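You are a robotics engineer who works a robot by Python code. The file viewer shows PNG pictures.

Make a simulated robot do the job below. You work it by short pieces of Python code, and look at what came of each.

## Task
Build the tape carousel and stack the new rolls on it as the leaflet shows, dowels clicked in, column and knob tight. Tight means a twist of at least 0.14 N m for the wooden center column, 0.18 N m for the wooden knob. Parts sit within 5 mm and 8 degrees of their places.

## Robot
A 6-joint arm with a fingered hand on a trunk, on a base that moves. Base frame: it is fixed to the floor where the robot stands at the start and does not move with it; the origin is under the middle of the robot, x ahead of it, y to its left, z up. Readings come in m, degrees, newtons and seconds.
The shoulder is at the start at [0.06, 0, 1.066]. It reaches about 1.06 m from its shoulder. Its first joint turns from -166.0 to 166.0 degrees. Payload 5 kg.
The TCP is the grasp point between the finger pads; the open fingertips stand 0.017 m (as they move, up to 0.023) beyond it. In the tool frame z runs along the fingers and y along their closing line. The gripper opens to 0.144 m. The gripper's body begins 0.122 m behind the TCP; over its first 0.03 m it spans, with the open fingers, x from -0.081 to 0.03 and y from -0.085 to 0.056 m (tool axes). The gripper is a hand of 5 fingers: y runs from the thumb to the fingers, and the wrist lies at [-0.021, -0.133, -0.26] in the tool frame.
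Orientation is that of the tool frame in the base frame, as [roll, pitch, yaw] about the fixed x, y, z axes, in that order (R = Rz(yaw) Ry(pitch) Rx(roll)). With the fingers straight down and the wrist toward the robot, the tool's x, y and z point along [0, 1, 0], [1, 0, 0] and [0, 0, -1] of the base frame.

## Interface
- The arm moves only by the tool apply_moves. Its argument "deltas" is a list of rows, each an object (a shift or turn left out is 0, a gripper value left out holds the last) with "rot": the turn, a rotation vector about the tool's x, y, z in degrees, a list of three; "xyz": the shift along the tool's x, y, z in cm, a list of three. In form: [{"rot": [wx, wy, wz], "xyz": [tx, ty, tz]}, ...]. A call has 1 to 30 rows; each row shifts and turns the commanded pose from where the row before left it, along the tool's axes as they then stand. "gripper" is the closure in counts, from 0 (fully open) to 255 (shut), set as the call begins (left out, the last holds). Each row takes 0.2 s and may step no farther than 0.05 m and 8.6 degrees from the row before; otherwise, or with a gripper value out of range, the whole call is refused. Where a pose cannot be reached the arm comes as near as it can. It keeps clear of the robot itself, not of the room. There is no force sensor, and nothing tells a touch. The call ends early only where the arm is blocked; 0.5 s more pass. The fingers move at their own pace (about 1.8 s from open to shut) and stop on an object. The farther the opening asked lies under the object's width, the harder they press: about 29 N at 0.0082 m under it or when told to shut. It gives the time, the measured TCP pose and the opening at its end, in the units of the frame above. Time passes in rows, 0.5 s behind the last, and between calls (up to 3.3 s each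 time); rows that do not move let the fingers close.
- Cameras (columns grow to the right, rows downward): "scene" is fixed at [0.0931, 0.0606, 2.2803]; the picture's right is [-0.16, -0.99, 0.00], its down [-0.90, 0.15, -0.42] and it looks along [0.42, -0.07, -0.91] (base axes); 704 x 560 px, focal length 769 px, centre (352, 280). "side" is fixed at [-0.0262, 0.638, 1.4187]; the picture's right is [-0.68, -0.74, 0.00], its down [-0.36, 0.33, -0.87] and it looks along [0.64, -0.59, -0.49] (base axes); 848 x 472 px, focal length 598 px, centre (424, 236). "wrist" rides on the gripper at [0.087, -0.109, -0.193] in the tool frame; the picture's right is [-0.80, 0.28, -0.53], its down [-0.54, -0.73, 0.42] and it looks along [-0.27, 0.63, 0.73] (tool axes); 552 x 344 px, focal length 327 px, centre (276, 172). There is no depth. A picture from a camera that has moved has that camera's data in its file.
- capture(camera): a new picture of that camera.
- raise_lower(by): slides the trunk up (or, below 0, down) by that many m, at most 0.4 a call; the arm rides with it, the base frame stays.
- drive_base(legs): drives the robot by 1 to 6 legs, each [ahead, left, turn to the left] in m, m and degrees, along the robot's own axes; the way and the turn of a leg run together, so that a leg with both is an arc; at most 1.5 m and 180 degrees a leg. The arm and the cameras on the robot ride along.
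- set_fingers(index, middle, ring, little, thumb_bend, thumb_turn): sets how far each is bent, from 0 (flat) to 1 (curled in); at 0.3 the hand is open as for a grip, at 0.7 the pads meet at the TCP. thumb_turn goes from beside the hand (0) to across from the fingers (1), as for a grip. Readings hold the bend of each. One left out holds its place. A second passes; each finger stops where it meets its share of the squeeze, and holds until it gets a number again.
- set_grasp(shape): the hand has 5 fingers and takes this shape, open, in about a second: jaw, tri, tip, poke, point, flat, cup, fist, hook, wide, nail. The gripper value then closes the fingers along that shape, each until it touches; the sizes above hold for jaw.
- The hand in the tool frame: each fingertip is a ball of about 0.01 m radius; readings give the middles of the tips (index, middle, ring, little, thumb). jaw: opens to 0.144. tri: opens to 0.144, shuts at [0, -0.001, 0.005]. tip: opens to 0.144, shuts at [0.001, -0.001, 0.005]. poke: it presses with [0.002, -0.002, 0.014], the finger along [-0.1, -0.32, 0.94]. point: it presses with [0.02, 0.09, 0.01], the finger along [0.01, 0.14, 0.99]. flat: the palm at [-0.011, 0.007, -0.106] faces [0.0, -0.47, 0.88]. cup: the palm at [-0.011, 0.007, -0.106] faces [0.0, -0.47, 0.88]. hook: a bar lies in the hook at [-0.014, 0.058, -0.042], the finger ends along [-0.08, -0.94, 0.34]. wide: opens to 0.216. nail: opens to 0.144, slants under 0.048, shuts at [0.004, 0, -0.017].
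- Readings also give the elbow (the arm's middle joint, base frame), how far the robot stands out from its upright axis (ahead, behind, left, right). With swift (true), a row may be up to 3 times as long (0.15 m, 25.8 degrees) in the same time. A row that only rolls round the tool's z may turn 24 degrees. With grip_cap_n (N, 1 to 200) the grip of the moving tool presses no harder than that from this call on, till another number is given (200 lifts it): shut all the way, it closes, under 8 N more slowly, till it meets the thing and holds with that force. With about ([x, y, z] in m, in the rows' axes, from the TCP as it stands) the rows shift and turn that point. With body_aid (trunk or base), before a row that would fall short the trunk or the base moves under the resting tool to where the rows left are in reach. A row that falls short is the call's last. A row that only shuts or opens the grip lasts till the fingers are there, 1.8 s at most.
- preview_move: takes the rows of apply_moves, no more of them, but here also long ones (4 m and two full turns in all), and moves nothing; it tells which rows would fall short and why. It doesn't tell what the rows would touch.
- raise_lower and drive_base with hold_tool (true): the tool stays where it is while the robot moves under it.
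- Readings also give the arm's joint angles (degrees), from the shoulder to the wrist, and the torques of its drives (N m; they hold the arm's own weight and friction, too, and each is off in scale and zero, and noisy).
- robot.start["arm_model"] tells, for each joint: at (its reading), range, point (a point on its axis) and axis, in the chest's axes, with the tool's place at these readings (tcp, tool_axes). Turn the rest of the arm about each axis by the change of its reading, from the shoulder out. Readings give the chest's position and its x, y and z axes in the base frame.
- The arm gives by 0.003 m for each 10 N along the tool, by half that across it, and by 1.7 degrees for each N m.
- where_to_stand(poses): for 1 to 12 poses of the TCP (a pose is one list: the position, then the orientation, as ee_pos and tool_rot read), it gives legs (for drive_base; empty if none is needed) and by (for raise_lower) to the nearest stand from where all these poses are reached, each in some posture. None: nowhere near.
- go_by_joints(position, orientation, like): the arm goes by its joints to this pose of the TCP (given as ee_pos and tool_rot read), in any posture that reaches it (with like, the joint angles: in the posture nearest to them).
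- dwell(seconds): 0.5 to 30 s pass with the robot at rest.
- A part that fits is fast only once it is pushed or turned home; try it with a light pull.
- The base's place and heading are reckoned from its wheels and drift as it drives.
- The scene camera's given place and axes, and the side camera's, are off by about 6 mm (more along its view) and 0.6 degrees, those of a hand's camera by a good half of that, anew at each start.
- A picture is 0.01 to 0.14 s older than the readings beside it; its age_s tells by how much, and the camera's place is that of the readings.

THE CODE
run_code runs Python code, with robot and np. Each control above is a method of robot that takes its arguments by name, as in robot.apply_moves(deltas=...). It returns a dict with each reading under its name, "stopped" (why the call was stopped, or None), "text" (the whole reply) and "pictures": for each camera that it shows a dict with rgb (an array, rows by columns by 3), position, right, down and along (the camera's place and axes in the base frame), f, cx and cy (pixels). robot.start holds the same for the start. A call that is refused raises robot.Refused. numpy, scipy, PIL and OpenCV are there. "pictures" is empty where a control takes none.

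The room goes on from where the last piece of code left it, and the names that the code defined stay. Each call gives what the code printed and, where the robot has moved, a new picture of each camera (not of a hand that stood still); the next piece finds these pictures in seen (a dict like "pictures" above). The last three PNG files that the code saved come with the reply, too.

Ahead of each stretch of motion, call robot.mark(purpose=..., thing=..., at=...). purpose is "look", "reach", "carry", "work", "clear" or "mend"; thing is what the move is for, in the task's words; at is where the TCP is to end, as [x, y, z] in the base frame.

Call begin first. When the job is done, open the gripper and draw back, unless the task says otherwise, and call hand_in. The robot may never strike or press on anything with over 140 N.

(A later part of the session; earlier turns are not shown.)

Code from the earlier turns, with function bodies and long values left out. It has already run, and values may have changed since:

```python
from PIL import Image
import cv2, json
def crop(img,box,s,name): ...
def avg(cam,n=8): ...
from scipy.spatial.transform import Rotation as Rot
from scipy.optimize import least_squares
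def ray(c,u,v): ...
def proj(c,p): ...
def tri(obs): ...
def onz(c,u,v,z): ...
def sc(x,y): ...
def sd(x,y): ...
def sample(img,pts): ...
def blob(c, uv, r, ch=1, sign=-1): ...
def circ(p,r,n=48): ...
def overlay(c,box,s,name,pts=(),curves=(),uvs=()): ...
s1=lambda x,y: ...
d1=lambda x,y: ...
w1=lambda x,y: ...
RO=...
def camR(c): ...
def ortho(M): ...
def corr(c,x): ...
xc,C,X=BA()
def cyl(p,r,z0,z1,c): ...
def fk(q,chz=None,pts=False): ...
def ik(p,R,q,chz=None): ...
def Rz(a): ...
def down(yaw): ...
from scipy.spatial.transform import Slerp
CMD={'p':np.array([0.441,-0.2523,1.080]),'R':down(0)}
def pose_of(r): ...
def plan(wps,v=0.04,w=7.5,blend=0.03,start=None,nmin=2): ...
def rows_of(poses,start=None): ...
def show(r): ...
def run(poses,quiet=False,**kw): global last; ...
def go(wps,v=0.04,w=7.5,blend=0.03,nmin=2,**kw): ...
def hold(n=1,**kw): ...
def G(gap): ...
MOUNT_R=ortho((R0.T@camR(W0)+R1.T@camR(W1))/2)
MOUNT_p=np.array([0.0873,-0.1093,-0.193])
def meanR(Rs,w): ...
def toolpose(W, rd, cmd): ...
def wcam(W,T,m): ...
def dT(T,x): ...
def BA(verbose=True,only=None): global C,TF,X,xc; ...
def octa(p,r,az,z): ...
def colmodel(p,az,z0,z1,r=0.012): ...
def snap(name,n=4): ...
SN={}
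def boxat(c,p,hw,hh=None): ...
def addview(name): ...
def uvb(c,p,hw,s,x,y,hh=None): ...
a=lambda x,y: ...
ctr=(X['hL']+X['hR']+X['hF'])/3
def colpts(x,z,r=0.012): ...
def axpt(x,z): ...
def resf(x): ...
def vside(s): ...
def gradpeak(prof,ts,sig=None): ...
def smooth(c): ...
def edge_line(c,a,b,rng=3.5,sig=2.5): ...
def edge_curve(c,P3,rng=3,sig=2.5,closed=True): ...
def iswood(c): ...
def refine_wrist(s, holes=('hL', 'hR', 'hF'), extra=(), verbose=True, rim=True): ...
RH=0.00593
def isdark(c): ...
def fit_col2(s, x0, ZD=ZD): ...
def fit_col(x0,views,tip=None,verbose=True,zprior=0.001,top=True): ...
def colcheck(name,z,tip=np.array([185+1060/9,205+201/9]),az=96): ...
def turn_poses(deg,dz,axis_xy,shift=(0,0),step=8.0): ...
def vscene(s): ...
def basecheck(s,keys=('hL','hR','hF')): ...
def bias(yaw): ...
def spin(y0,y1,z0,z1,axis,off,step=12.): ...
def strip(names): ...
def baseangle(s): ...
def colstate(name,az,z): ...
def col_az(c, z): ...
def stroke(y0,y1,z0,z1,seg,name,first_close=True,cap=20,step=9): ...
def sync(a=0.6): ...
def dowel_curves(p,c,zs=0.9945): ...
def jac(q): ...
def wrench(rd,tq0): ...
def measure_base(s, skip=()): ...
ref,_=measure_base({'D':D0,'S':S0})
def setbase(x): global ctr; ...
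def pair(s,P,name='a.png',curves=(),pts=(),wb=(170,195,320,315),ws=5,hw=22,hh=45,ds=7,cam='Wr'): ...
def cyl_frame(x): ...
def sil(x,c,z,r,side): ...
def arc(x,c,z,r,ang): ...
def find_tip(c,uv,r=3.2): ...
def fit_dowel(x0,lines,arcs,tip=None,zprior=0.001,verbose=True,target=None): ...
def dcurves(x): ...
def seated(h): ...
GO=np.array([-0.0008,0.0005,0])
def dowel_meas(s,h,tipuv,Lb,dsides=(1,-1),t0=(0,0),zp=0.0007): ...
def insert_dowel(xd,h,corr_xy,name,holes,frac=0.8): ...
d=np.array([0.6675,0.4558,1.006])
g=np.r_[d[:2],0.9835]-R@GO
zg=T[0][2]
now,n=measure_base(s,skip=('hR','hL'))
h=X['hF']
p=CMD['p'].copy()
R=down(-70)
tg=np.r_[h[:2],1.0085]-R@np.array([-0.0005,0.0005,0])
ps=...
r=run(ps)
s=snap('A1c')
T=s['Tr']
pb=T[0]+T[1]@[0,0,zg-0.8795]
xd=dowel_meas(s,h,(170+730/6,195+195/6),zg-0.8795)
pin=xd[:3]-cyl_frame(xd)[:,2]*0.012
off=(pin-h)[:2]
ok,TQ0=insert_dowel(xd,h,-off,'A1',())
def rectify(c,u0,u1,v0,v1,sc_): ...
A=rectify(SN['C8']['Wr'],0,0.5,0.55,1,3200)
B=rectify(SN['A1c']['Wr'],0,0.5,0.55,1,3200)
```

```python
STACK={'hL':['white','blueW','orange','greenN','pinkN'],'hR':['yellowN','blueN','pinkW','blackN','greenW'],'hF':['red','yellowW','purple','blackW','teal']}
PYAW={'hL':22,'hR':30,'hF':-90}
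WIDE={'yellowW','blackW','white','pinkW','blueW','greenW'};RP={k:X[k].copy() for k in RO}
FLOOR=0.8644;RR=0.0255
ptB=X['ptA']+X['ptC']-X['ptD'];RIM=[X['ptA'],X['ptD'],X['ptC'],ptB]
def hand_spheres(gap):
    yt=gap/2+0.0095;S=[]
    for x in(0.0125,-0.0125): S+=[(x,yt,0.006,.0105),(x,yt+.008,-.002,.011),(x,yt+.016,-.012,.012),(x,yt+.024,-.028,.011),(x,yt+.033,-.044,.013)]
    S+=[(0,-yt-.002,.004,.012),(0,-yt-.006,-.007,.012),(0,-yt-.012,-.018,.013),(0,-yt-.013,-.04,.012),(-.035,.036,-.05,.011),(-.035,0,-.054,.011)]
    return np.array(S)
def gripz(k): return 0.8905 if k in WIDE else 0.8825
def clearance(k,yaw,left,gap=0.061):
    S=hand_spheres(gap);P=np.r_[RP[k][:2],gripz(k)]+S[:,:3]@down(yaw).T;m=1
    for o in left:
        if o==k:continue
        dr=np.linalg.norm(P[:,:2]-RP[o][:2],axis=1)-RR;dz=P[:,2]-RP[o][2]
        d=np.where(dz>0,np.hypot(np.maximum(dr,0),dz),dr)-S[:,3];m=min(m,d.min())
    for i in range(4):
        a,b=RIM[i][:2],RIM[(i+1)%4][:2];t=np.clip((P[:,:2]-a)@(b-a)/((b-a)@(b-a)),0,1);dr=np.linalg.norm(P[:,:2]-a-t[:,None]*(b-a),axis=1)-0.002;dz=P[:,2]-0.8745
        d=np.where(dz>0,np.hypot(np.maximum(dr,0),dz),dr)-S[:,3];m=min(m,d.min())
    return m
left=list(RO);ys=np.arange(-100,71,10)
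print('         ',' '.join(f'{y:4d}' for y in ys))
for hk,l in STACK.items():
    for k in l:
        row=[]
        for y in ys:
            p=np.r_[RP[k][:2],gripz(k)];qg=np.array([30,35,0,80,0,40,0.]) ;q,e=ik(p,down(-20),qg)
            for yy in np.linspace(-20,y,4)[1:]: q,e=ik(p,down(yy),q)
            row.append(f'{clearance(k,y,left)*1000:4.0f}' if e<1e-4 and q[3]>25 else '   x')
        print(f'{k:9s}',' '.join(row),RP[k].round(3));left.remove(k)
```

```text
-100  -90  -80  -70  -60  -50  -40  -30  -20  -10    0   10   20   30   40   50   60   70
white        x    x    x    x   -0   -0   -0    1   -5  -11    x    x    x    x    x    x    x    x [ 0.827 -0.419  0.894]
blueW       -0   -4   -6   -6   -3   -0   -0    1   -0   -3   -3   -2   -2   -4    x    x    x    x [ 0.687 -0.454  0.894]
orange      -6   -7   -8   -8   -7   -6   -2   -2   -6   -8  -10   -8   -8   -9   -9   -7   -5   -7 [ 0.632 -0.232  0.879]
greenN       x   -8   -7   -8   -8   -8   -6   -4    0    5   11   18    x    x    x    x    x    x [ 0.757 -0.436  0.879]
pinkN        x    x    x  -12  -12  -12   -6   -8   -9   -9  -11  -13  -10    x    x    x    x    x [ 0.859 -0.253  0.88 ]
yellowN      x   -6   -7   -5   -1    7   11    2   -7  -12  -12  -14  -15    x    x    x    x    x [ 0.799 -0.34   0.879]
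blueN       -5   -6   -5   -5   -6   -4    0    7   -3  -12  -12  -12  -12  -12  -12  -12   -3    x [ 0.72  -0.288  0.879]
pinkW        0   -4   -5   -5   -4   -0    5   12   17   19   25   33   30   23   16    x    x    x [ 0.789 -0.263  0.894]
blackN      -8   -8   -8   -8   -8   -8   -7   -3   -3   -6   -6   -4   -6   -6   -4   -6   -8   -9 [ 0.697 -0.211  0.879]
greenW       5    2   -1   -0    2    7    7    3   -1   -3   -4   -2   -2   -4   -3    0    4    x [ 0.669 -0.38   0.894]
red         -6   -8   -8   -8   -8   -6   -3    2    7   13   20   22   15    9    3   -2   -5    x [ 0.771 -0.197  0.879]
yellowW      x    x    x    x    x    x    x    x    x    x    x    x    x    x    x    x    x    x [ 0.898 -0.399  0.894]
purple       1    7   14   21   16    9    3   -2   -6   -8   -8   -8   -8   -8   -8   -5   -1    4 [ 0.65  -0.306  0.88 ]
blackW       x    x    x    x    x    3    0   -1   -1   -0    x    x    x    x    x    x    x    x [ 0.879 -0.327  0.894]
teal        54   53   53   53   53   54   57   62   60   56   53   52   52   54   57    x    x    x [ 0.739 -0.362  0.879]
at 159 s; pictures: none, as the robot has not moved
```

```python
def hand_spheres(gap):
    yt=gap/2+0.0093;S=[]
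    for x in(0.0125,-0.0125): S+=[(x,yt,0.006,.0098),(x,yt+.008,-.002,.0105),(x,yt+.016,-.012,.011),(x,yt+.024,-.028,.011),(x,yt+.033,-.044,.013)]
    S+=[(0,-yt-.002,.004,.0105),(0,-yt-.010,.008,.004),(0,-yt-.006,-.007,.011),(0,-yt-.012,-.018,.012),(0,-yt-.013,-.04,.012),(-.035,.036,-.05,.011),(-.035,0,-.054,.011)]
    return np.array(S)
left=list(RO);ys=np.arange(-100,101,10);SH=np.array([0.12,-0.03,0])
print('         ',' '.join(f'{y:4d}' for y in ys))
for hk,l in STACK.items():
    for k in l:
        row=[]
        for y in ys:
            p=np.r_[RP[k][:2],gripz(k)]-SH;qg=np.array([30,35,0,80,0,40,0.]) ;q,e=ik(p,down(-20),qg)
            for yy in np.linspace(-20,y,5)[1:]: q,e=ik(p,down(yy),q)
            row.append(f'{clearance(k,y,left,0.055)*1000:4.0f}' if e<1e-4 and q[3]>22 and abs(q[6])<170 and abs(q[5])<160 else '   x')
        print(f'{k:9s}',' '.join(row));left.remove(k)
for uv in[(512,383),(617,553),(190,537),(165,470),(15,555)]: print(uv,onz(C['S'],*uv,0).round(2))
for uv in[(555,418),(612,443),(530,335)]: print(uv,onz(C['D'],*uv,0).round(2))
for uv in[(100,490),(385,375),(578,285)]: print('edge',onz(C['S'],*uv,0.862).round(3))
```

```text
-100  -90  -80  -70  -60  -50  -40  -30  -20  -10    0   10   20   30   40   50   60   70   80   90  100
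white        1    1    1    1    1    1    2    3   -3   -8   -9   -7   -7   -9   -8    x    x    x    x    x    x
blueW        1   -0   -3   -2    1    1    2    3    2   -0   -0    2    1   -0   -0    2    5   -1    x    x    x
orange      -4   -5   -5   -5   -6   -3    1    2   -3   -5   -6   -6   -6   -6   -6   -5   -2   -4   -5   -5    x
greenN      -5   -5   -4   -4   -5   -5   -3   -1    2    6   12   18   25   22   16   10    5    x    x    x    x
pinkN      -10  -11  -11  -11  -11  -10   -3   -7   -8   -8   -8   -8   -8   -8   -8   -8   -6   -3    x    x    x
yellowN     -1   -4   -5   -3    2    9   12    3   -4   -9  -10  -10  -12  -10   -5    0   -1   -8  -11    x    x
blueN       -3   -4   -2   -3   -4   -2    2    8   -2  -10  -11  -11  -11  -11  -11  -10   -1    6    1   -0    x
pinkW        3   -1   -2   -2   -1    3    8   14   21   23   28   35   29   22   16    9    4   -1   -3   -3    x
blackN      -6   -7   -7   -7   -6   -6   -4    1   -1   -4   -4   -1   -4   -4   -2   -4   -7   -8   -8   -8    x
greenW       7    4    1    2    5   10   10    6    2   -0   -1    2    1   -1   -0    2    7    6    4    x    x
red         -5   -5   -5   -5   -5   -4    0    5   10   16   23   23   16   10    5    1   -2   -5   -6   -6   -5
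yellowW      2   -1   -3   -3   -1    2    1    0    0    0    0    0    0    x    x    x    x    x    x    x    x
purple       3    9   15   21   19   12    7    2   -3   -5   -6   -6   -6   -6   -5   -2    3    8   13    x    x
blackW      14   20   19   13    8    4    2    0    0    0    0    0    0    0    0    0    x    x    x    x    x
teal        57   56   57   56   56   58   61   65   64   60   57   56   56   58   60   65   70   71   67    x    x
(512, 383) [ 0.7  -0.57  0.  ]
(617, 553) [ 0.18 -0.73  0.  ]
(190, 537) [0.41 0.44 0.  ]
(165, 470) [0.61 0.5  0.  ]
(15, 555) [0.44 0.92 0.  ]
(555, 418) [ 0.71 -0.58  0.  ]
(612, 443) [ 0.53 -0.63  0.  ]
(530, 335) [ 1.03 -0.85  0.  ]
edge [0.399 0.448 0.862]
edge [ 0.527 -0.093  0.862]
edge [ 0.65  -0.511  0.862]
at 159 s; pictures: none, as the robot has not moved
```

```python
robot.mark(purpose='clear',thing='dowel',at=[0.64,0.0,1.06])
p=CMD['p'].copy();r=run([(p-[0,0,0.003],CMD['R'])],quiet=True)
r=hold(1,gripper=G(0.05));sync()
robot.mark(purpose='reach',thing='white roll',at=[0.827,-0.419,0.89])
r=go([([0.64,0.0,1.065],None),([0.66,-0.33,1.03],down(-32))],blend=0.025,gripper=G(0.055));sync()
before=dict(r)
r=robot.drive_base(legs=[[0.12,-0.03,0]]);last=r;print(r['text'])
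```

```text
t 161.6 pos [0.6394 0.0031 0.9855] err mm [0.3 1.  0.1] rot err [ 0.11  0.02 -0.02] gap 0.0502 stopped None q [-13.3, 16.7, 0.0, 99.8, -63.3, 76.5, 80.7] tq [2.12, -22.53, 1.18, -15.48, -1.82, -0.38, 0.33]
t 165.2 pos [ 0.6585 -0.3319  1.0295] err mm [-1.5 -1.9 -0.5] rot err [-0.05 -0.08 -0.1 ] gap 0.0537 stopped None q [30.4, 18.3, 0.0, 91.1, -11.9, 38.9, -7.0] tq [1.71, -25.17, 1.45, -17.65, 0.21, -1.86, 0.29]
time_s: 166.9
ee_pos: [0.7832, -0.3587, 1.0306]
tool_rot: [180.0, 0.0, 58.1]
finger_gap: 0.0537
shape: tri
bend: [0.55, 0.55, 0.95, 0.96, 0.55, 1.0]
fingertips: [[0.0128, 0.0373, 0.0066], [-0.0132, 0.0381, 0.0058], [-0.035, -0.0099, -0.0792], [-0.0517, -0.0125, -0.0875], [0.0001, -0.0381, 0.0043]]
joint angles: [30.4, 18.4, 0.0, 90.9, -11.9, 39.0, -7.1]
joint torques: [2.07, -24.76, 1.32, -17.55, 0.33, -1.96, 0.29]
elbow: [0.31, -0.1045, 1.3889]
trunk travel left (down, up): [-0.475, 0.115]
robot x, y, heading: [0.121, -0.0312, 0.0]
stands out: [0.734, 0.319, 0.319, 0.424]
chest position: [0.124, -0.0302, 1.0663]
chest axes: [[1.0, 0.0033, -0.001], [-0.0033, 1.0, 0.0004], [0.001, -0.0004, 1.0]]
at 167 s; pictures: scene, wrist, side
```

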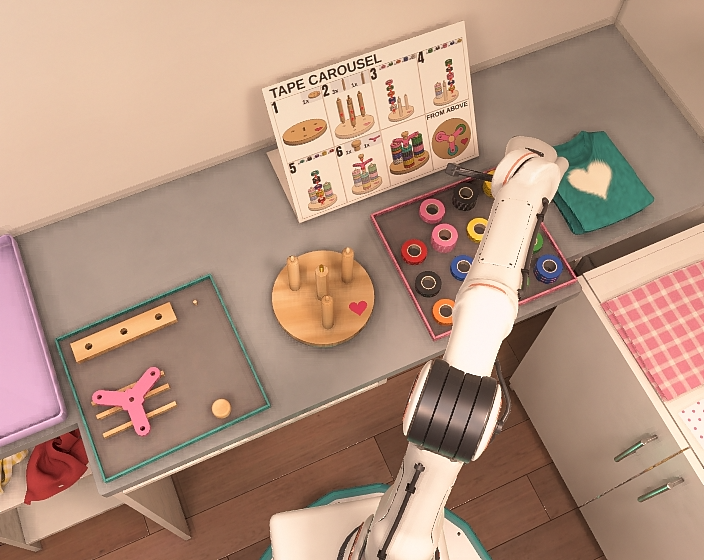

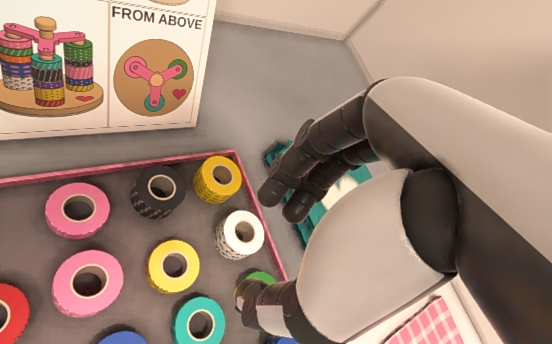

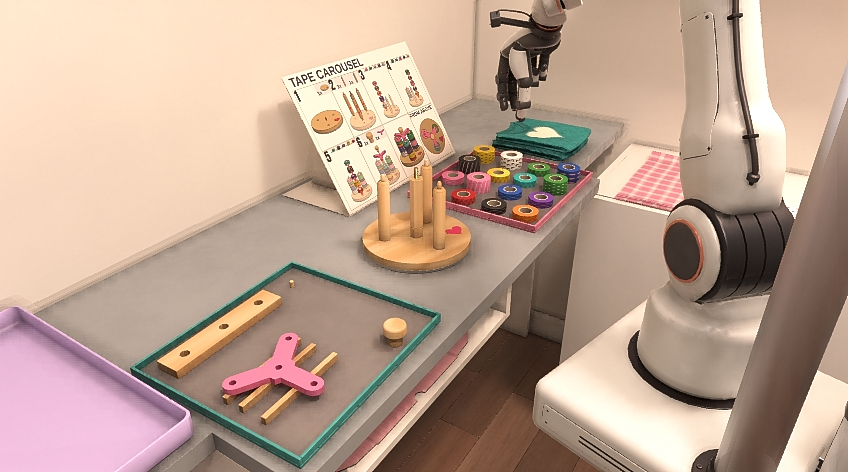

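```python
print(before['chest position'],before['chest axes'],before['robot x, y, heading'])
CMD['p'],CMD['R']=pose_of(last)
s=snap('T0');RI=0.0125
def ring_edges(c,P,rng=3,r=RI,n=32,R=None):
    P3=circ(P,r,n) if R is None else np.array(P)+circ([0,0,0],r,n)@R.T
    out=[];cq=proj(c,np.array(P))
    q=proj(c,P3);t=np.roll(q,-1,0)-np.roll(q,1,0);t/=np.linalg.norm(t,axis=1)[:,None];N=np.c_[-t[:,1],t[:,0]];N*=np.sign(((q-cq)*N).sum(1))[:,None]
    ts=np.arange(-rng,rng+.01,0.125);im=smooth(c);Hh,Ww=im.shape[:2]
    for i in range(n):
        if not(rng<q[i,0]<Ww-rng and rng<q[i,1]<Hh-rng):continue
        pr=sample(im,q[i]+ts[:,None]*N[i]);L=pr.mean(1);g=np.gradient(L,ts);j=int(np.argmax(g))
        if j in(0,len(ts)-1) or g[j]<12:continue
        k=min(len(ts)-1,j+9);o=sample(im,(q[i]+(ts[j]+1.0)*N[i])[None])[0]
        if o.min()<125:continue  # the core's rim is near white
        w=np.clip(g-0.6*g[j],0,None)*(np.abs(ts-ts[j])<1.2);out.append((P3[i],q[i]+N[i]*(w@ts)/w.sum(),N[i]))
    return out
man={'pinkN':(79,208),'blackW':(162,187),'yellowW':(223,174),'white':(245,233),'pinkW':(90,282),'yellowN':(175,265),'teal':(200,323)}
f=lambda x:np.r_[np.concatenate([proj(wcam(s['W'],dT(s['T'],x),xc[12:18]),RP[k])-uv for k,uv in man.items()]),x/np.array([.01,.01,.001,.002,.002,.01])]
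o=least_squares(f,np.zeros(6),x_scale=.001);x=o.x;print(np.round(x[:3]*1000,1),np.degrees(x[3:]).round(2),o.fun.round(1))
c=wcam(s['W'],dT(s['T'],x),xc[12:18]);cen={}
for k in man:
    P=RP[k].copy();r_=RI
    for it in range(2):
        E=ring_edges(c,P,r=r_);pp=np.array([onz(c,*e[1],P[2]) for e in E]);o=least_squares(lambda y:np.linalg.norm(pp[:,:2]-y[:2],axis=1)-y[2],np.r_[P[:2],r_],loss='cauchy',f_scale=0.0003);P[:2]=o.x[:2];r_=o.x[2]
    cen[k]=proj(c,P);print(k,len(E),np.round((P-RP[k])*1000,2),round(r_,5))
f=lambda x:np.r_[np.concatenate([(proj(wcam(s['W'],dT(s['T'],x),xc[12:18]),RP[k])-uv)/.4 for k,uv in cen.items()]),x/np.array([.01,.01,.0007,.002,.002,.01])]
o=least_squares(f,x,x_scale=.001);x=o.x;print(np.round(x[:3]*1000,1),np.degrees(x[3:]).round(2),(o.fun*.4).round(1));Tt=dT(s['T'],x);print(Tt[0])
c=wcam(s['W'],Tt,xc[12:18])
overlay(c,(20,130,300,344),4,'a.png',curves=[circ(RP[k],r_) for k in man for r_ in(RI,RR)]+[[ptB,X['ptA'],X['ptD'],X['ptC']]])
```

```text
[0.0017, 0.0002, 1.065] [[1.0, 0.0, -0.001], [0.0, 1.0, 0.0004], [0.001, -0.0004, 1.0]] [-0.0022, 0.0015, 0.2]
[-2.  -2.7 -0.2] [ 0.01  0.03 -0.22] [-0.2  0.1  0.2  0.2 -0.8  1.5 -0.4 -1.3  0.1 -1.5 -0.1 -0.1  0.9  1.5 -0.2 -0.3 -0.2  0.1  0.3 -0.4]
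pinkN 31 [ 0.27 -0.37  0.  ] 0.01245
blackW 32 [0.08 0.   0.  ] 0.01231
Traceback (most recent call last):
  File "code60", line 25, in <module>
    E=ring_edges(c,P,r=r_);pp=np.array([onz(c,*e[1],P[2]) for e in E]);o=least_squares(lambda y:np.linalg.norm(pp[:,:2]-y[:2],axis=1)-y[2],np.r_[P[:2],r_],loss='cauchy',f_scale=0.0003);P[:2]=o.x[:2];r_=o.x[2]
                                                                         ~~~~~~~~~~~~~^^^^^^^^^^^^^^^^^^^^^^^^^^^^^^^^^^^^^^^^^^^^^^^^^^^^^^^^^^^^^^^^^^^^^^^^^^^^^^^^^^^^^^^^^^^^^^^^^^
  File "code60", line 25, in <lambda>
    E=ring_edges(c,P,r=r_);pp=np.array([onz(c,*e[1],P[2]) for e in E]);o=least_squares(lambda y:np.linalg.norm(pp[:,:2]-y[:2],axis=1)-y[2],np.r_[P[:2],r_],loss='cauchy',f_scale=0.0003);P[:2]=o.x[:2];r_=o.x[2]
                                                                                                               ~~^^^^^^
IndexError: too many indices for array: array is 1-dimensional, but 2 were indexed
at 167 s; pictures: none, as the robot has not moved
```

```python
def ring_edges(c,P,rng=3,r=RI,n=32,R=None):
    P3=circ(P,r,n) if R is None else np.array(P)+circ([0,0,0],r,n)@R.T
    out=[];cq=proj(c,np.array(P))
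    q=proj(c,P3);t=np.roll(q,-1,0)-np.roll(q,1,0);t/=np.linalg.norm(t,axis=1)[:,None];N=np.c_[-t[:,1],t[:,0]];N*=np.sign(((q-cq)*N).sum(1))[:,None]
    ts=np.arange(-rng,rng+.01,0.125);im=smooth(c);Hh,Ww=im.shape[:2]
    for i in range(n):
        if not(rng<q[i,0]<Ww-rng and rng<q[i,1]<Hh-rng):continue
        pr=sample(im,q[i]+ts[:,None]*N[i]);L=pr@[.3,.59,.11];g=np.gradient(L,ts);j=int(np.argmax(g))
        if j in(0,len(ts)-1) or g[j]<12:continue
        o=sample(im,(q[i]+(ts[j]+1.0)*N[i])[None])[0]
        if o@[.3,.59,.11]<115:continue
        w=np.clip(g-0.6*g[j],0,None)*(np.abs(ts-ts[j])<1.2);out.append((P3[i],q[i]+N[i]*(w@ts)/w.sum(),N[i]))
    return out
def find_ring(c,P,rng=3.5,fixr=None):
    P=np.array(P,float);r_=0.0124
    for it in range(3):
        E=ring_edges(c,P,rng=rng if it==0 else 2.5,r=0.0124)
        if len(E)<8:return None,0
        pp=np.array([onz(c,*e[1],P[2]) for e in E]);o=least_squares(lambda y:np.r_[np.linalg.norm(pp[:,:2]-y[:2],axis=1)-y[2],(y[2]-0.0124)*2],np.r_[P[:2],r_],loss='cauchy',f_scale=0.0003,x_scale=.001);P[:2]=o.x[:2];r_=o.x[2]
    return P,int((np.abs(o.fun[:-1])<0.0005).sum())
cen={}
for k in man:
    P,n=find_ring(c,RP[k]);cen[k]=proj(c,P);print(k,n,np.round((P-RP[k])*1000,2))
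f=lambda x:np.r_[np.concatenate([(proj(wcam(s['W'],dT(s['T'],x),xc[12:18]),RP[k])-uv)/.4 for k,uv in cen.items()]),x/np.array([.01,.01,.0007,.002,.002,.01])]
o=least_squares(f,x,x_scale=.001);x=o.x;print(np.round(x[:3]*1000,1),np.degrees(x[3:]).round(2),(o.fun*.4).round(1));Tt=dT(s['T'],x);print(Tt[0])
c=wcam(s['W'],Tt,xc[12:18])
overlay(c,(20,130,300,344),4,'a.png',curves=[circ(RP[k],r_) for k in man for r_ in(RI,RR)]+[[ptB,X['ptA'],X['ptD'],X['ptC']]])
```

```text
pinkN 32 [ 0.27 -0.38  0.  ]
blackW 32 [ 0.08 -0.01  0.  ]
yellowW 32 [ 0.59 -0.51  0.  ]
white 32 [-0.01 -0.44  0.  ]
pinkW 32 [-0.22  0.04  0.  ]
yellowN 32 [-0.2 -0.4  0. ]
teal 32 [-0.43 -0.2   0.  ]
[-1.8 -2.6 -0.6] [ 0.02  0.03 -0.19] [-0.3  0.2  0.2  0.1 -0.   0.4 -0.   0.1  0.2 -0.2 -0.2 -0.1 -0.  -0.3 -0.1 -0.1 -0.4  0.1  0.1 -0.1]
[ 0.78126886 -0.36131591  1.02972178]
at 167 s; pictures: a.png
```

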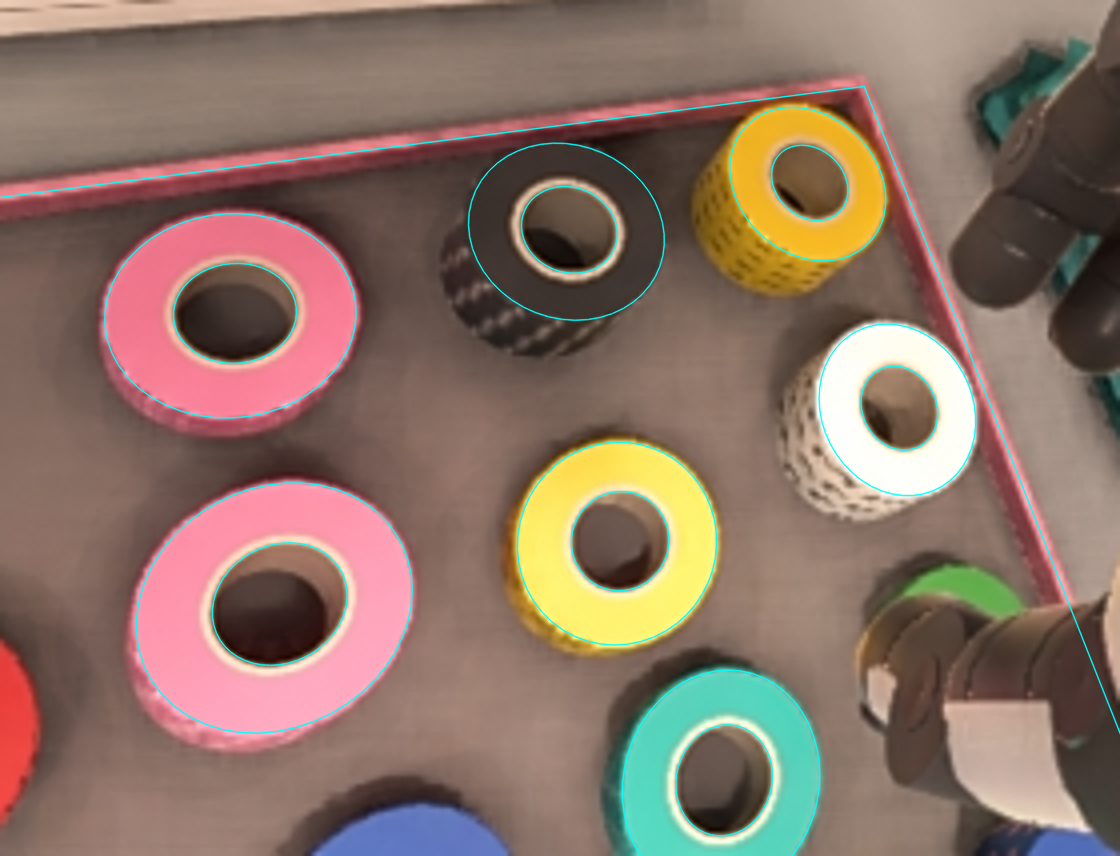

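```python
ODO={'ref':np.array([0.783,-0.359,0]),'d':np.array([-0.0018,-0.0026,0]),'a':-0.19}
def odo(p,R): return Rz(ODO['a'])@(np.array(p)-ODO['ref'])+ODO['ref']+ODO['d'],Rz(ODO['a'])@R
def pose_of(r): return odo(np.array(r['ee_pos']),Rot.from_euler('xyz',r['tool_rot'],degrees=True).as_matrix())
def toolpose(W,rd,cmd):
    p,R=pose_of(rd);pw,Rw=odo(W['position'],ortho(camR(W)));Rc=Rw@MOUNT_R.T;Rm=meanR([R,Rc,cmd[1]],[.47,.47,.06]);pc=pw-Rc@MOUNT_p
    return 0.5*p+0.35*pc+0.15*cmd[0],Rm
CMD['p'],CMD['R']=Tt[0].copy(),Tt[1].copy()
CH=np.array(last['chest position'])
def show(r):
    p,R=pose_of(r);e=np.degrees(Rot.from_matrix(R@CMD['R'].T).as_rotvec())
    print('t',r['time_s'],'pos',p.round(4),'err',np.round((p-CMD['p'])*1000,1),'rot',np.round(e,1),'gap',r['finger_gap'],r['stopped'] or '')
NAME={'white':'white roll','blueW':'wide blue roll','orange':'orange roll','greenN':'narrow green roll','pinkN':'narrow pink roll','yellowN':'narrow yellow roll','blueN':'narrow blue roll','pinkW':'wide pink roll','blackN':'narrow black roll','greenW':'wide green roll','red':'red roll','yellowW':'wide yellow roll','purple':'purple roll','blackW':'wide black roll','teal':'teal roll'}
LEFT=list(RO);ROFF=np.array([0,0.0005,0])
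def fl(v): return [round(float(a),4) for a in v]
def approach(k,yaw,via=(),gap=0.055):
    R=down(yaw);g=np.r_[RP[k][:2],gripz(k)]-R@ROFF
    robot.mark(purpose='reach',thing=NAME[k],at=fl(g))
    r=go(list(via)+[([g[0],g[1],0.975],R),([g[0],g[1],0.922],None)],blend=0.03,gripper=G(gap));sync(0.7)
    s=snap('pk_'+k,3);c=s['Wc'];P,n=find_ring(c,RP[k],rng=5)
    oth=[]
    for o_ in LEFT:
        q=proj(c,RP[o_])
        if o_!=k and 20<q[0]<250 and 20<q[1]<330 and (RP[o_]-c['position'])@c['along']>0:
            Po,no=find_ring(c,RP[o_],rng=5)
            if no>=24:oth.append((o_,np.round((Po-RP[o_])[:2]*1000,1).tolist()))
    print('ring',n,None if P is None else np.round((P-RP[k])*1000,1),'others',oth,'tool',s['T'][0].round(4))
    return s,P,n
s,P,n=approach('white',-33)
overlay(s['Wc'],(150,150,340,344),4,'a.png',curves=[circ(P,RI),circ(P,RR)])
```

```text
t 168.6 pos [ 0.827  -0.4196  0.9236] err [ 0.2 -1.2  1.6] rot [0.  0.  0.1] gap 0.0537 
ring 32 [-0.5  0.3  0. ] others [('yellowW', [0.2, 0.4]), ('blackW', [-0.3, 0.8]), ('yellowN', [-0.5, 0.4])] tool [ 0.8265 -0.4193  0.9231]
at 169 s; pictures: scene, wrist, side, a.png
```

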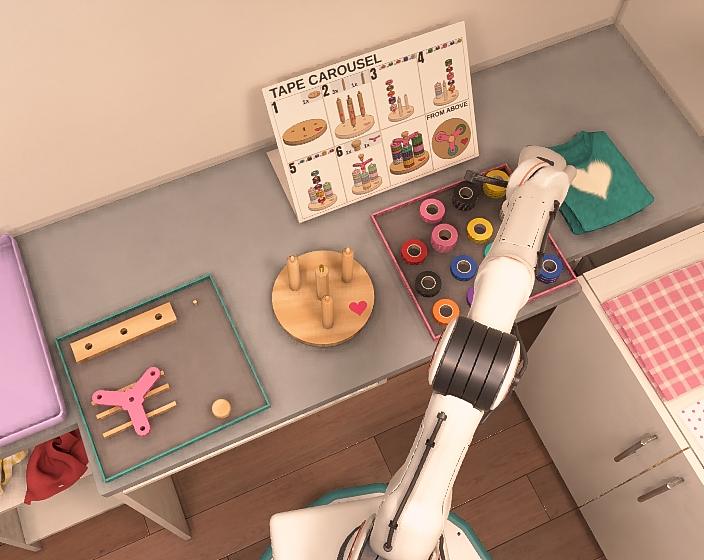

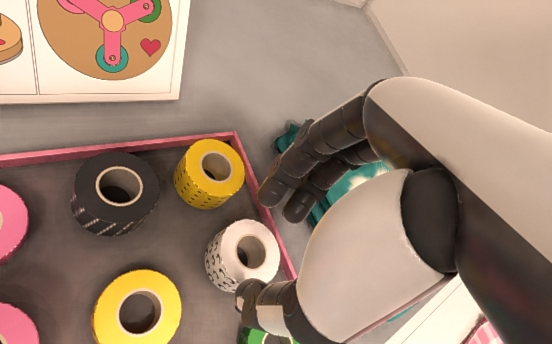

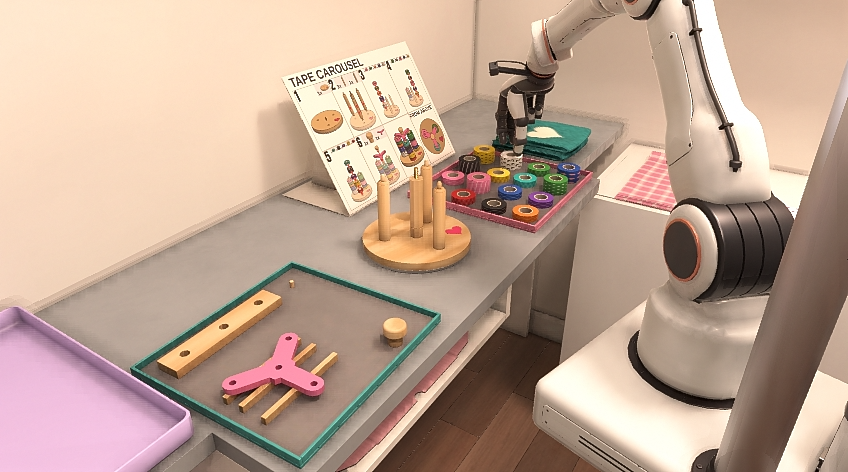

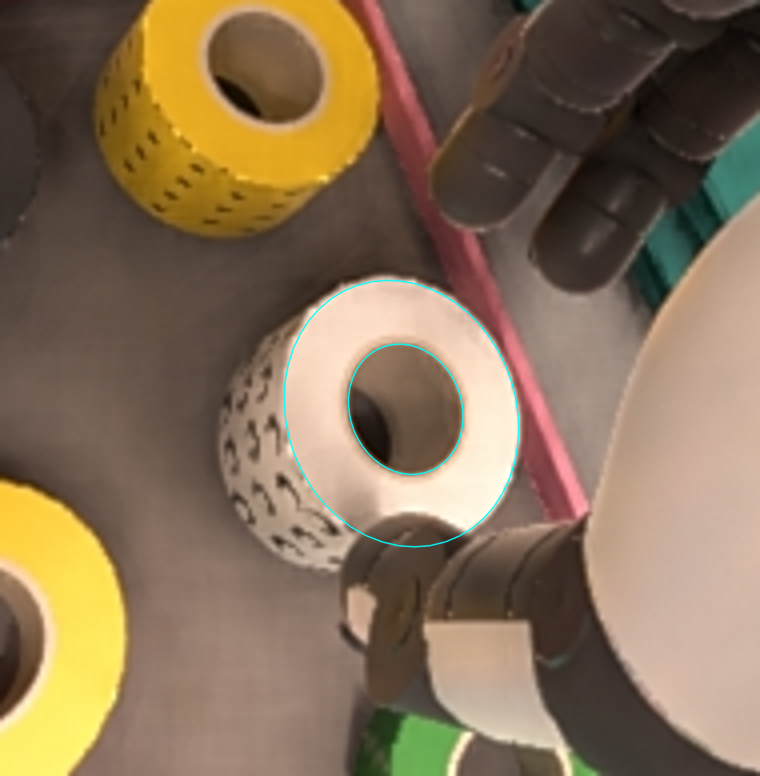

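```python
def gripz(k): return 0.892 if k in WIDE else 0.8828
HELD={}
def grab(k,s,P,off=ROFF,cap=10):
    T=s['T'];R=CMD['R'];g=np.r_[P[:2],gripz(k)]-T[1]@off;d=g-T[0];p=CMD['p'].copy();TQ=last['joint torques']
    r=run([(p+[d[0],d[1],d[2]*t],R) for t in(0.2,0.5,0.8,0.95,1)],quiet=True);w=wrench(r,TQ)[0];show(r);print(' load',w[:3])
    z0=pose_of(r)[0][2]
    r=hold(1,gripper=255,grip_cap_n=cap);f=r['fingertips'];print(' tips',f[0],f[1],f[4])
    HELD.update(k=k,ztop=0.5*(z0+pose_of(r)[0][2])-RP[k][2],h=0.030 if k in WIDE else 0.015)
    return r
def tipz(hk): return np.r_[X[hk][:2],1.0088]
def carry(k,hk,via=(),yaw=None):
    h=X[hk];R=down(PYAW[hk] if yaw is None else yaw);low=max(HELD['ztop']+HELD['h'],0.017);zh=1.0088+0.006+HELD['ztop']+HELD['h'];p=CMD['p'].copy()
    tg=np.r_[h[:2],zh]-R@ROFF;zc=1.017+low+0.022
    robot.mark(purpose='carry',thing=NAME[k],at=fl([h[0],h[1],0.92]))
    ps=plan([(p+[0,0,0.03],None)],v=0.016)[:-1]
    mid=np.r_[tg[:2]+(p-tg)[:2]*min(0.9,0.2/np.linalg.norm((p-tg)[:2])),zc]
    ps+=plan([(p+[0,0,0.07],None)]+(list(via) or [(mid,Slerp([0,1],Rot.from_matrix([CMD['R'],R]))(0.55).as_matrix())])+[([tg[0],tg[1],zc+0.004],R),(tg,None)],v=0.04,blend=0.02,start=ps[-1])
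    r=run(ps);sync(0.7);f=r['fingertips'];print(' tips',f[0],f[1],f[4]);return ps
grab('white',s,P);LEFT.remove('white')
assert 0.04<last['finger_gap']<0.053
ps=carry('white','hL')
s=snap('hv_white',3);c=refine_wrist(s,holes=());T=s['Tr']
P0=T[0]+T[1]@[0,0.0005,HELD['ztop']];P,n=find_ring(c,P0,rng=5);print(HELD,n,'roll in tool',T[1].T@(P-T[0]),'off mm',(P-X['hL'])[:2]*1000)
pair(s,tipz('hL'),curves=[circ(P,RI),circ(P,RR),circ(P-[0,0,HELD['h']],RR)]+sum([seated(X[k])[1:3] for k in STACK],[]),wb=(150,170,340,344),ws=4,hw=35,hh=40,ds=8)
```

```text
t 169.7 pos [ 0.8266 -0.4177  0.8922] err [-0.2  0.3  0.2] rot [0.  0.  0.1] gap 0.0537 
 load [ 0.02 -0.25 -0.22]
t 170.6 pos [ 0.8265 -0.4182  0.8918] err [-0.3 -0.2 -0.2] rot [0.  0.  0.1] gap 0.0459 
 tips [0.0119, 0.0329, 0.0051] [-0.0133, 0.031, 0.0058] [0.0001, -0.0347, 0.0039]
t 175.5 pos [0.7291 0.0522 1.0413] err [-0.2  0.4 -1.4] rot [-0.1  0.1 -0.2] gap 0.0427 
 tips [0.0123, 0.0322, 0.0067] [-0.0123, 0.03, 0.005] [0.0005, -0.0335, 0.0041]
refine 21 [-0.29  0.79 -0.37] [ 0.06  0.02 -0.01] med res 0.14 tool [0.7286 0.053  1.0402]
{'k': 'white', 'ztop': np.float64(-0.002053306082361872), 'h': 0.03} 26 roll in tool [ 0.00124923  0.00053115 -0.00205277] off mm [-1.08649297  2.389476  ]
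at 175 s; pictures: scene, wrist, side, a.png
```

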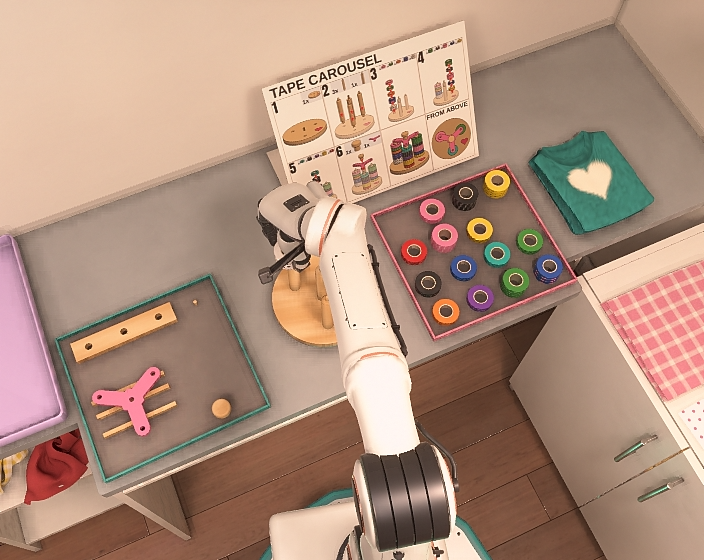

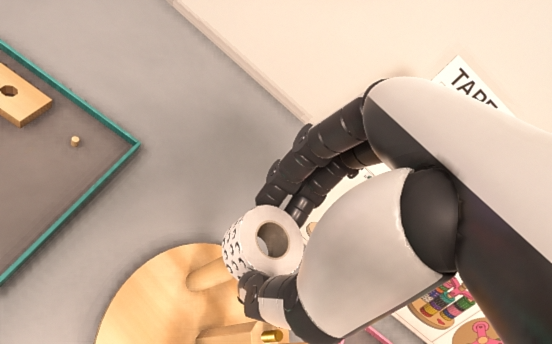

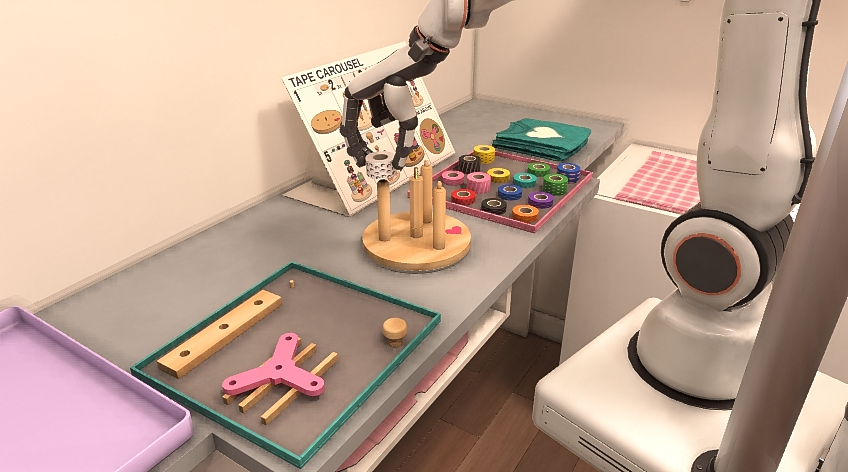

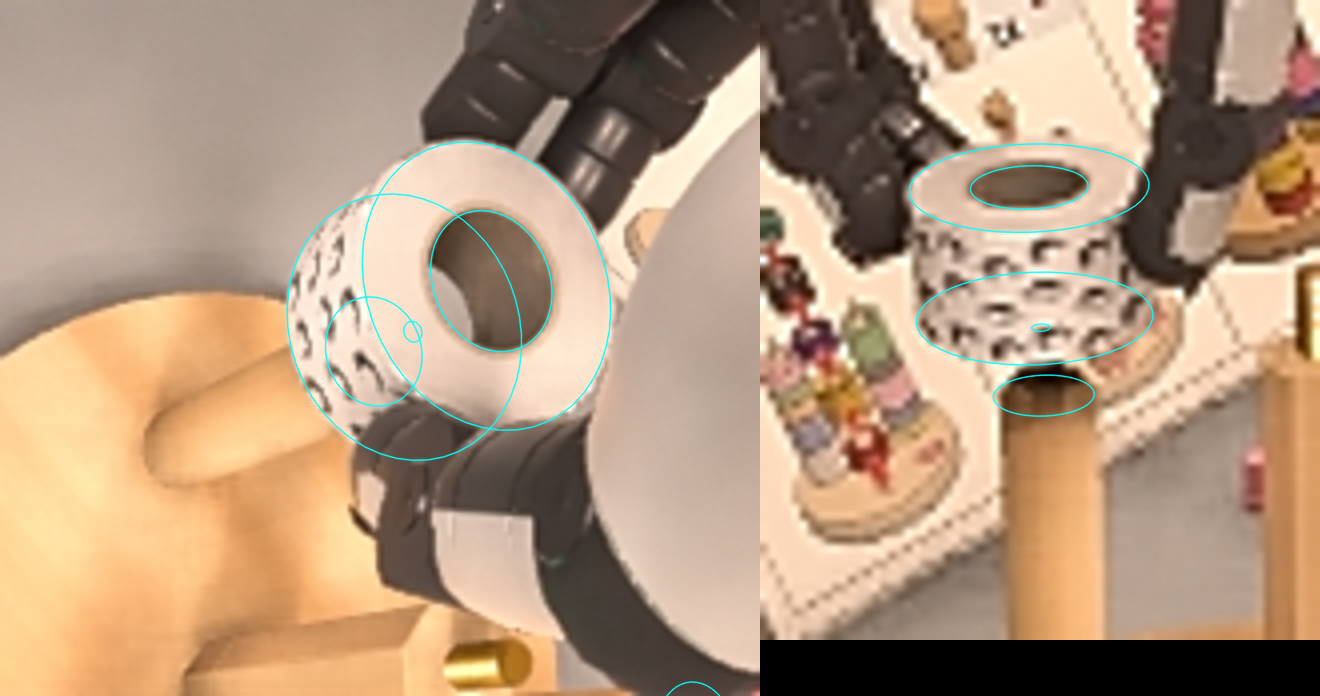

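```python
TOP={}
s0=SN['T0']
for hk in STACK:
    D=vside(s0);S_=vscene(s0);x0=np.r_[X[hk],0,0]
    L=[(c_,sd_,z0,z1,.0108) for c_ in(D,S_) for sd_ in((1,-1) if not(hk=='hR' and c_ is D) else (1,)) for z0,z1 in[(0.005,.03),(.03,.06),(.06,.085),(.085,.105)]]
    x=fit_dowel(x0,L,[],zprior=1e-5,target=X[hk],verbose=False);TOP[hk]=x[:3]+cyl_frame(x)[:,2]*0.115;print(hk,np.round((x[:3]-X[hk])*1000,1),np.round((TOP[hk]-X[hk])*1000,1))
TQ0=last['joint torques']
d=np.r_[(X['hL']-P)[:2]+[-0.0003,-0.0003],0];p=CMD['p'].copy();R=CMD['R']
r=run([(p+d*t+[0,0,-z],R) for t,z in[(.6,.002),(1,.006),(1,.013),(1,.021),(1,.031),(1,.044),(1,.057),(1,.066)]]);print(wrench(r,TQ0)[0],r['fingertips'])
s=snap('lw',3);c=refine_wrist(s,holes=());T=s['Tr'];P,n=find_ring(c,T[0]+T[1]@[0.001,0.0005,HELD['ztop']],rng=5);print(n,'roll in tool',T[1].T@(P-T[0]),'off mm',(P-X['hL'])[:2]*1000)
overlay(vside(s),(340,90,480,260),6,'a.png')
```

```text
hL [-0.7  1.8  0. ] [  1.3  -3.3 114.9]
hR [-4.6  2.7  0. ] [  5.1  -3.6 114.4]
hF [-0.   1.1 -0. ] [  1.8  -1.9 114.9]
t 177.6 pos [0.7288 0.0486 0.9737] err [-1.2 -0.8 -2. ] rot [-0.1 -0.1 -0. ] gap 0.0425 
[-0.9  -0.1   1.05 -0.04 -0.   -0.05] [[0.0123, 0.0322, 0.0067], [-0.0123, 0.03, 0.005], [-0.0362, -0.0069, -0.0933], [-0.0521, -0.0077, -0.0992], [-0.0008, -0.0329, 0.0035]]
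refine 16 [-0.18  1.16 -0.19] [ 0.03  0.01 -0.01] med res 0.09 tool [0.7286 0.0501 0.9733]
21 roll in tool [ 0.00139116  0.00044339 -0.00205399] off mm [-1.25285607 -0.3626796 ]
at 178 s; pictures: scene, wrist, side, a.png
```

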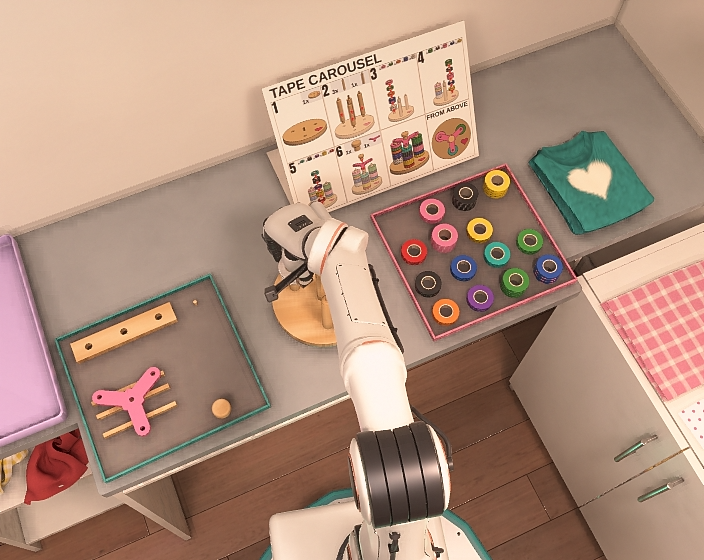

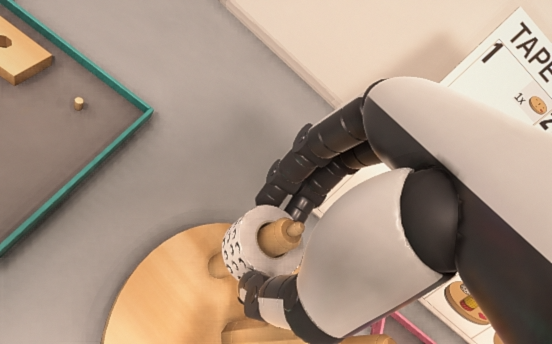

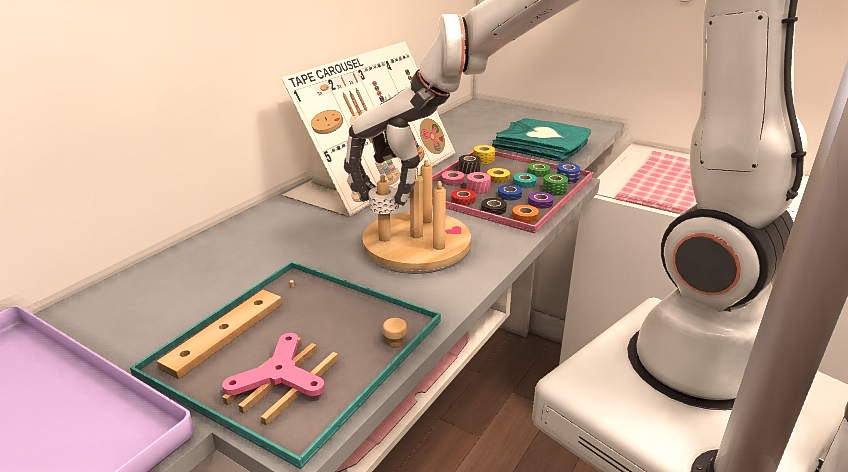

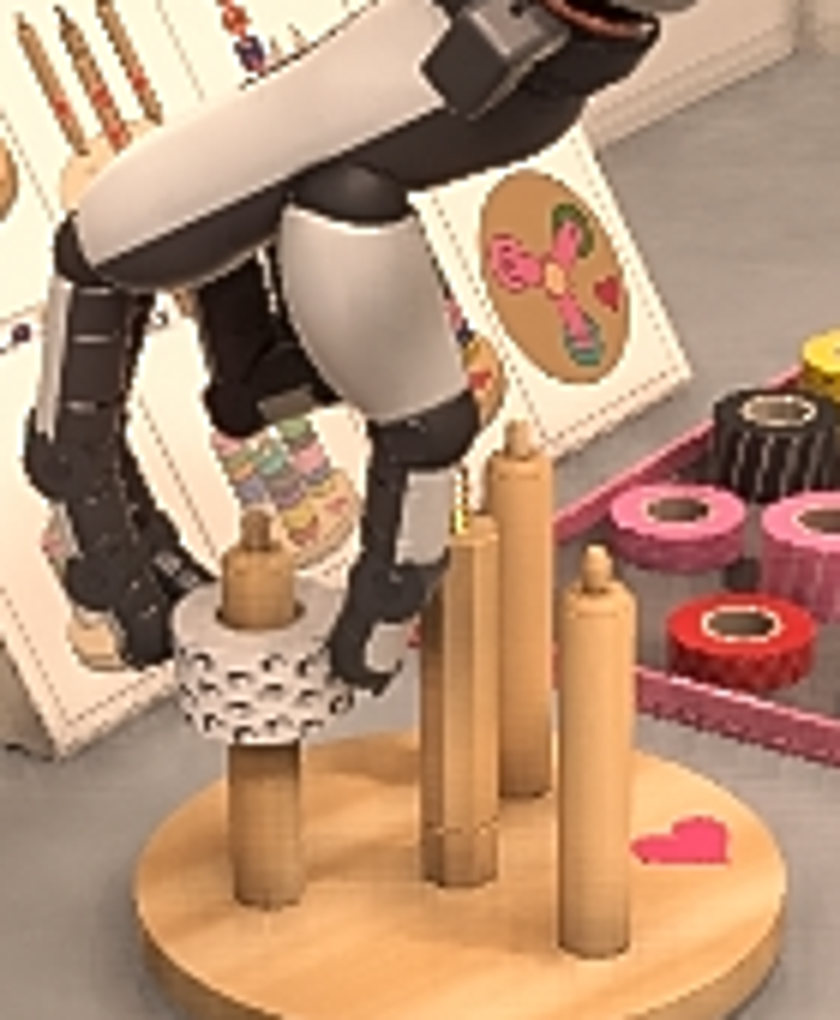

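```python
sync(0.7);p=CMD['p'].copy();R=CMD['R'];d=np.array([0.0009,0.0002,0])
r=run([(p+d*t+[0,0,-z],R) for t,z in[(.6,.008),(1,.02),(1,.032),(1,.04)]]);w=wrench(r,TQ0)[0];print(w)
if np.abs(w[:3]).max()<2.5:
    p=CMD['p'].copy();zt=ctr[2]+HELD['h']+HELD['ztop']+0.001;dz=pose_of(r)[0][2]-zt
    r=run([(p+[0,0,-dz*t],R) for t in(.3,.6,.85,1)]);w=wrench(r,TQ0)[0];print(w,zt)
s=snap('lw2',2);overlay(vside(s),(340,110,480,260),6,'a.png')
```

```text
t 178.9 pos [0.7305 0.049  0.9375] err [ 0.5 -0.   3.2] rot [-0.2 -0.1 -0. ] gap 0.042 
[-2.83  0.5   1.33 -0.1  -0.07 -0.12]
at 179 s; pictures: scene, wrist, side, a.png
```

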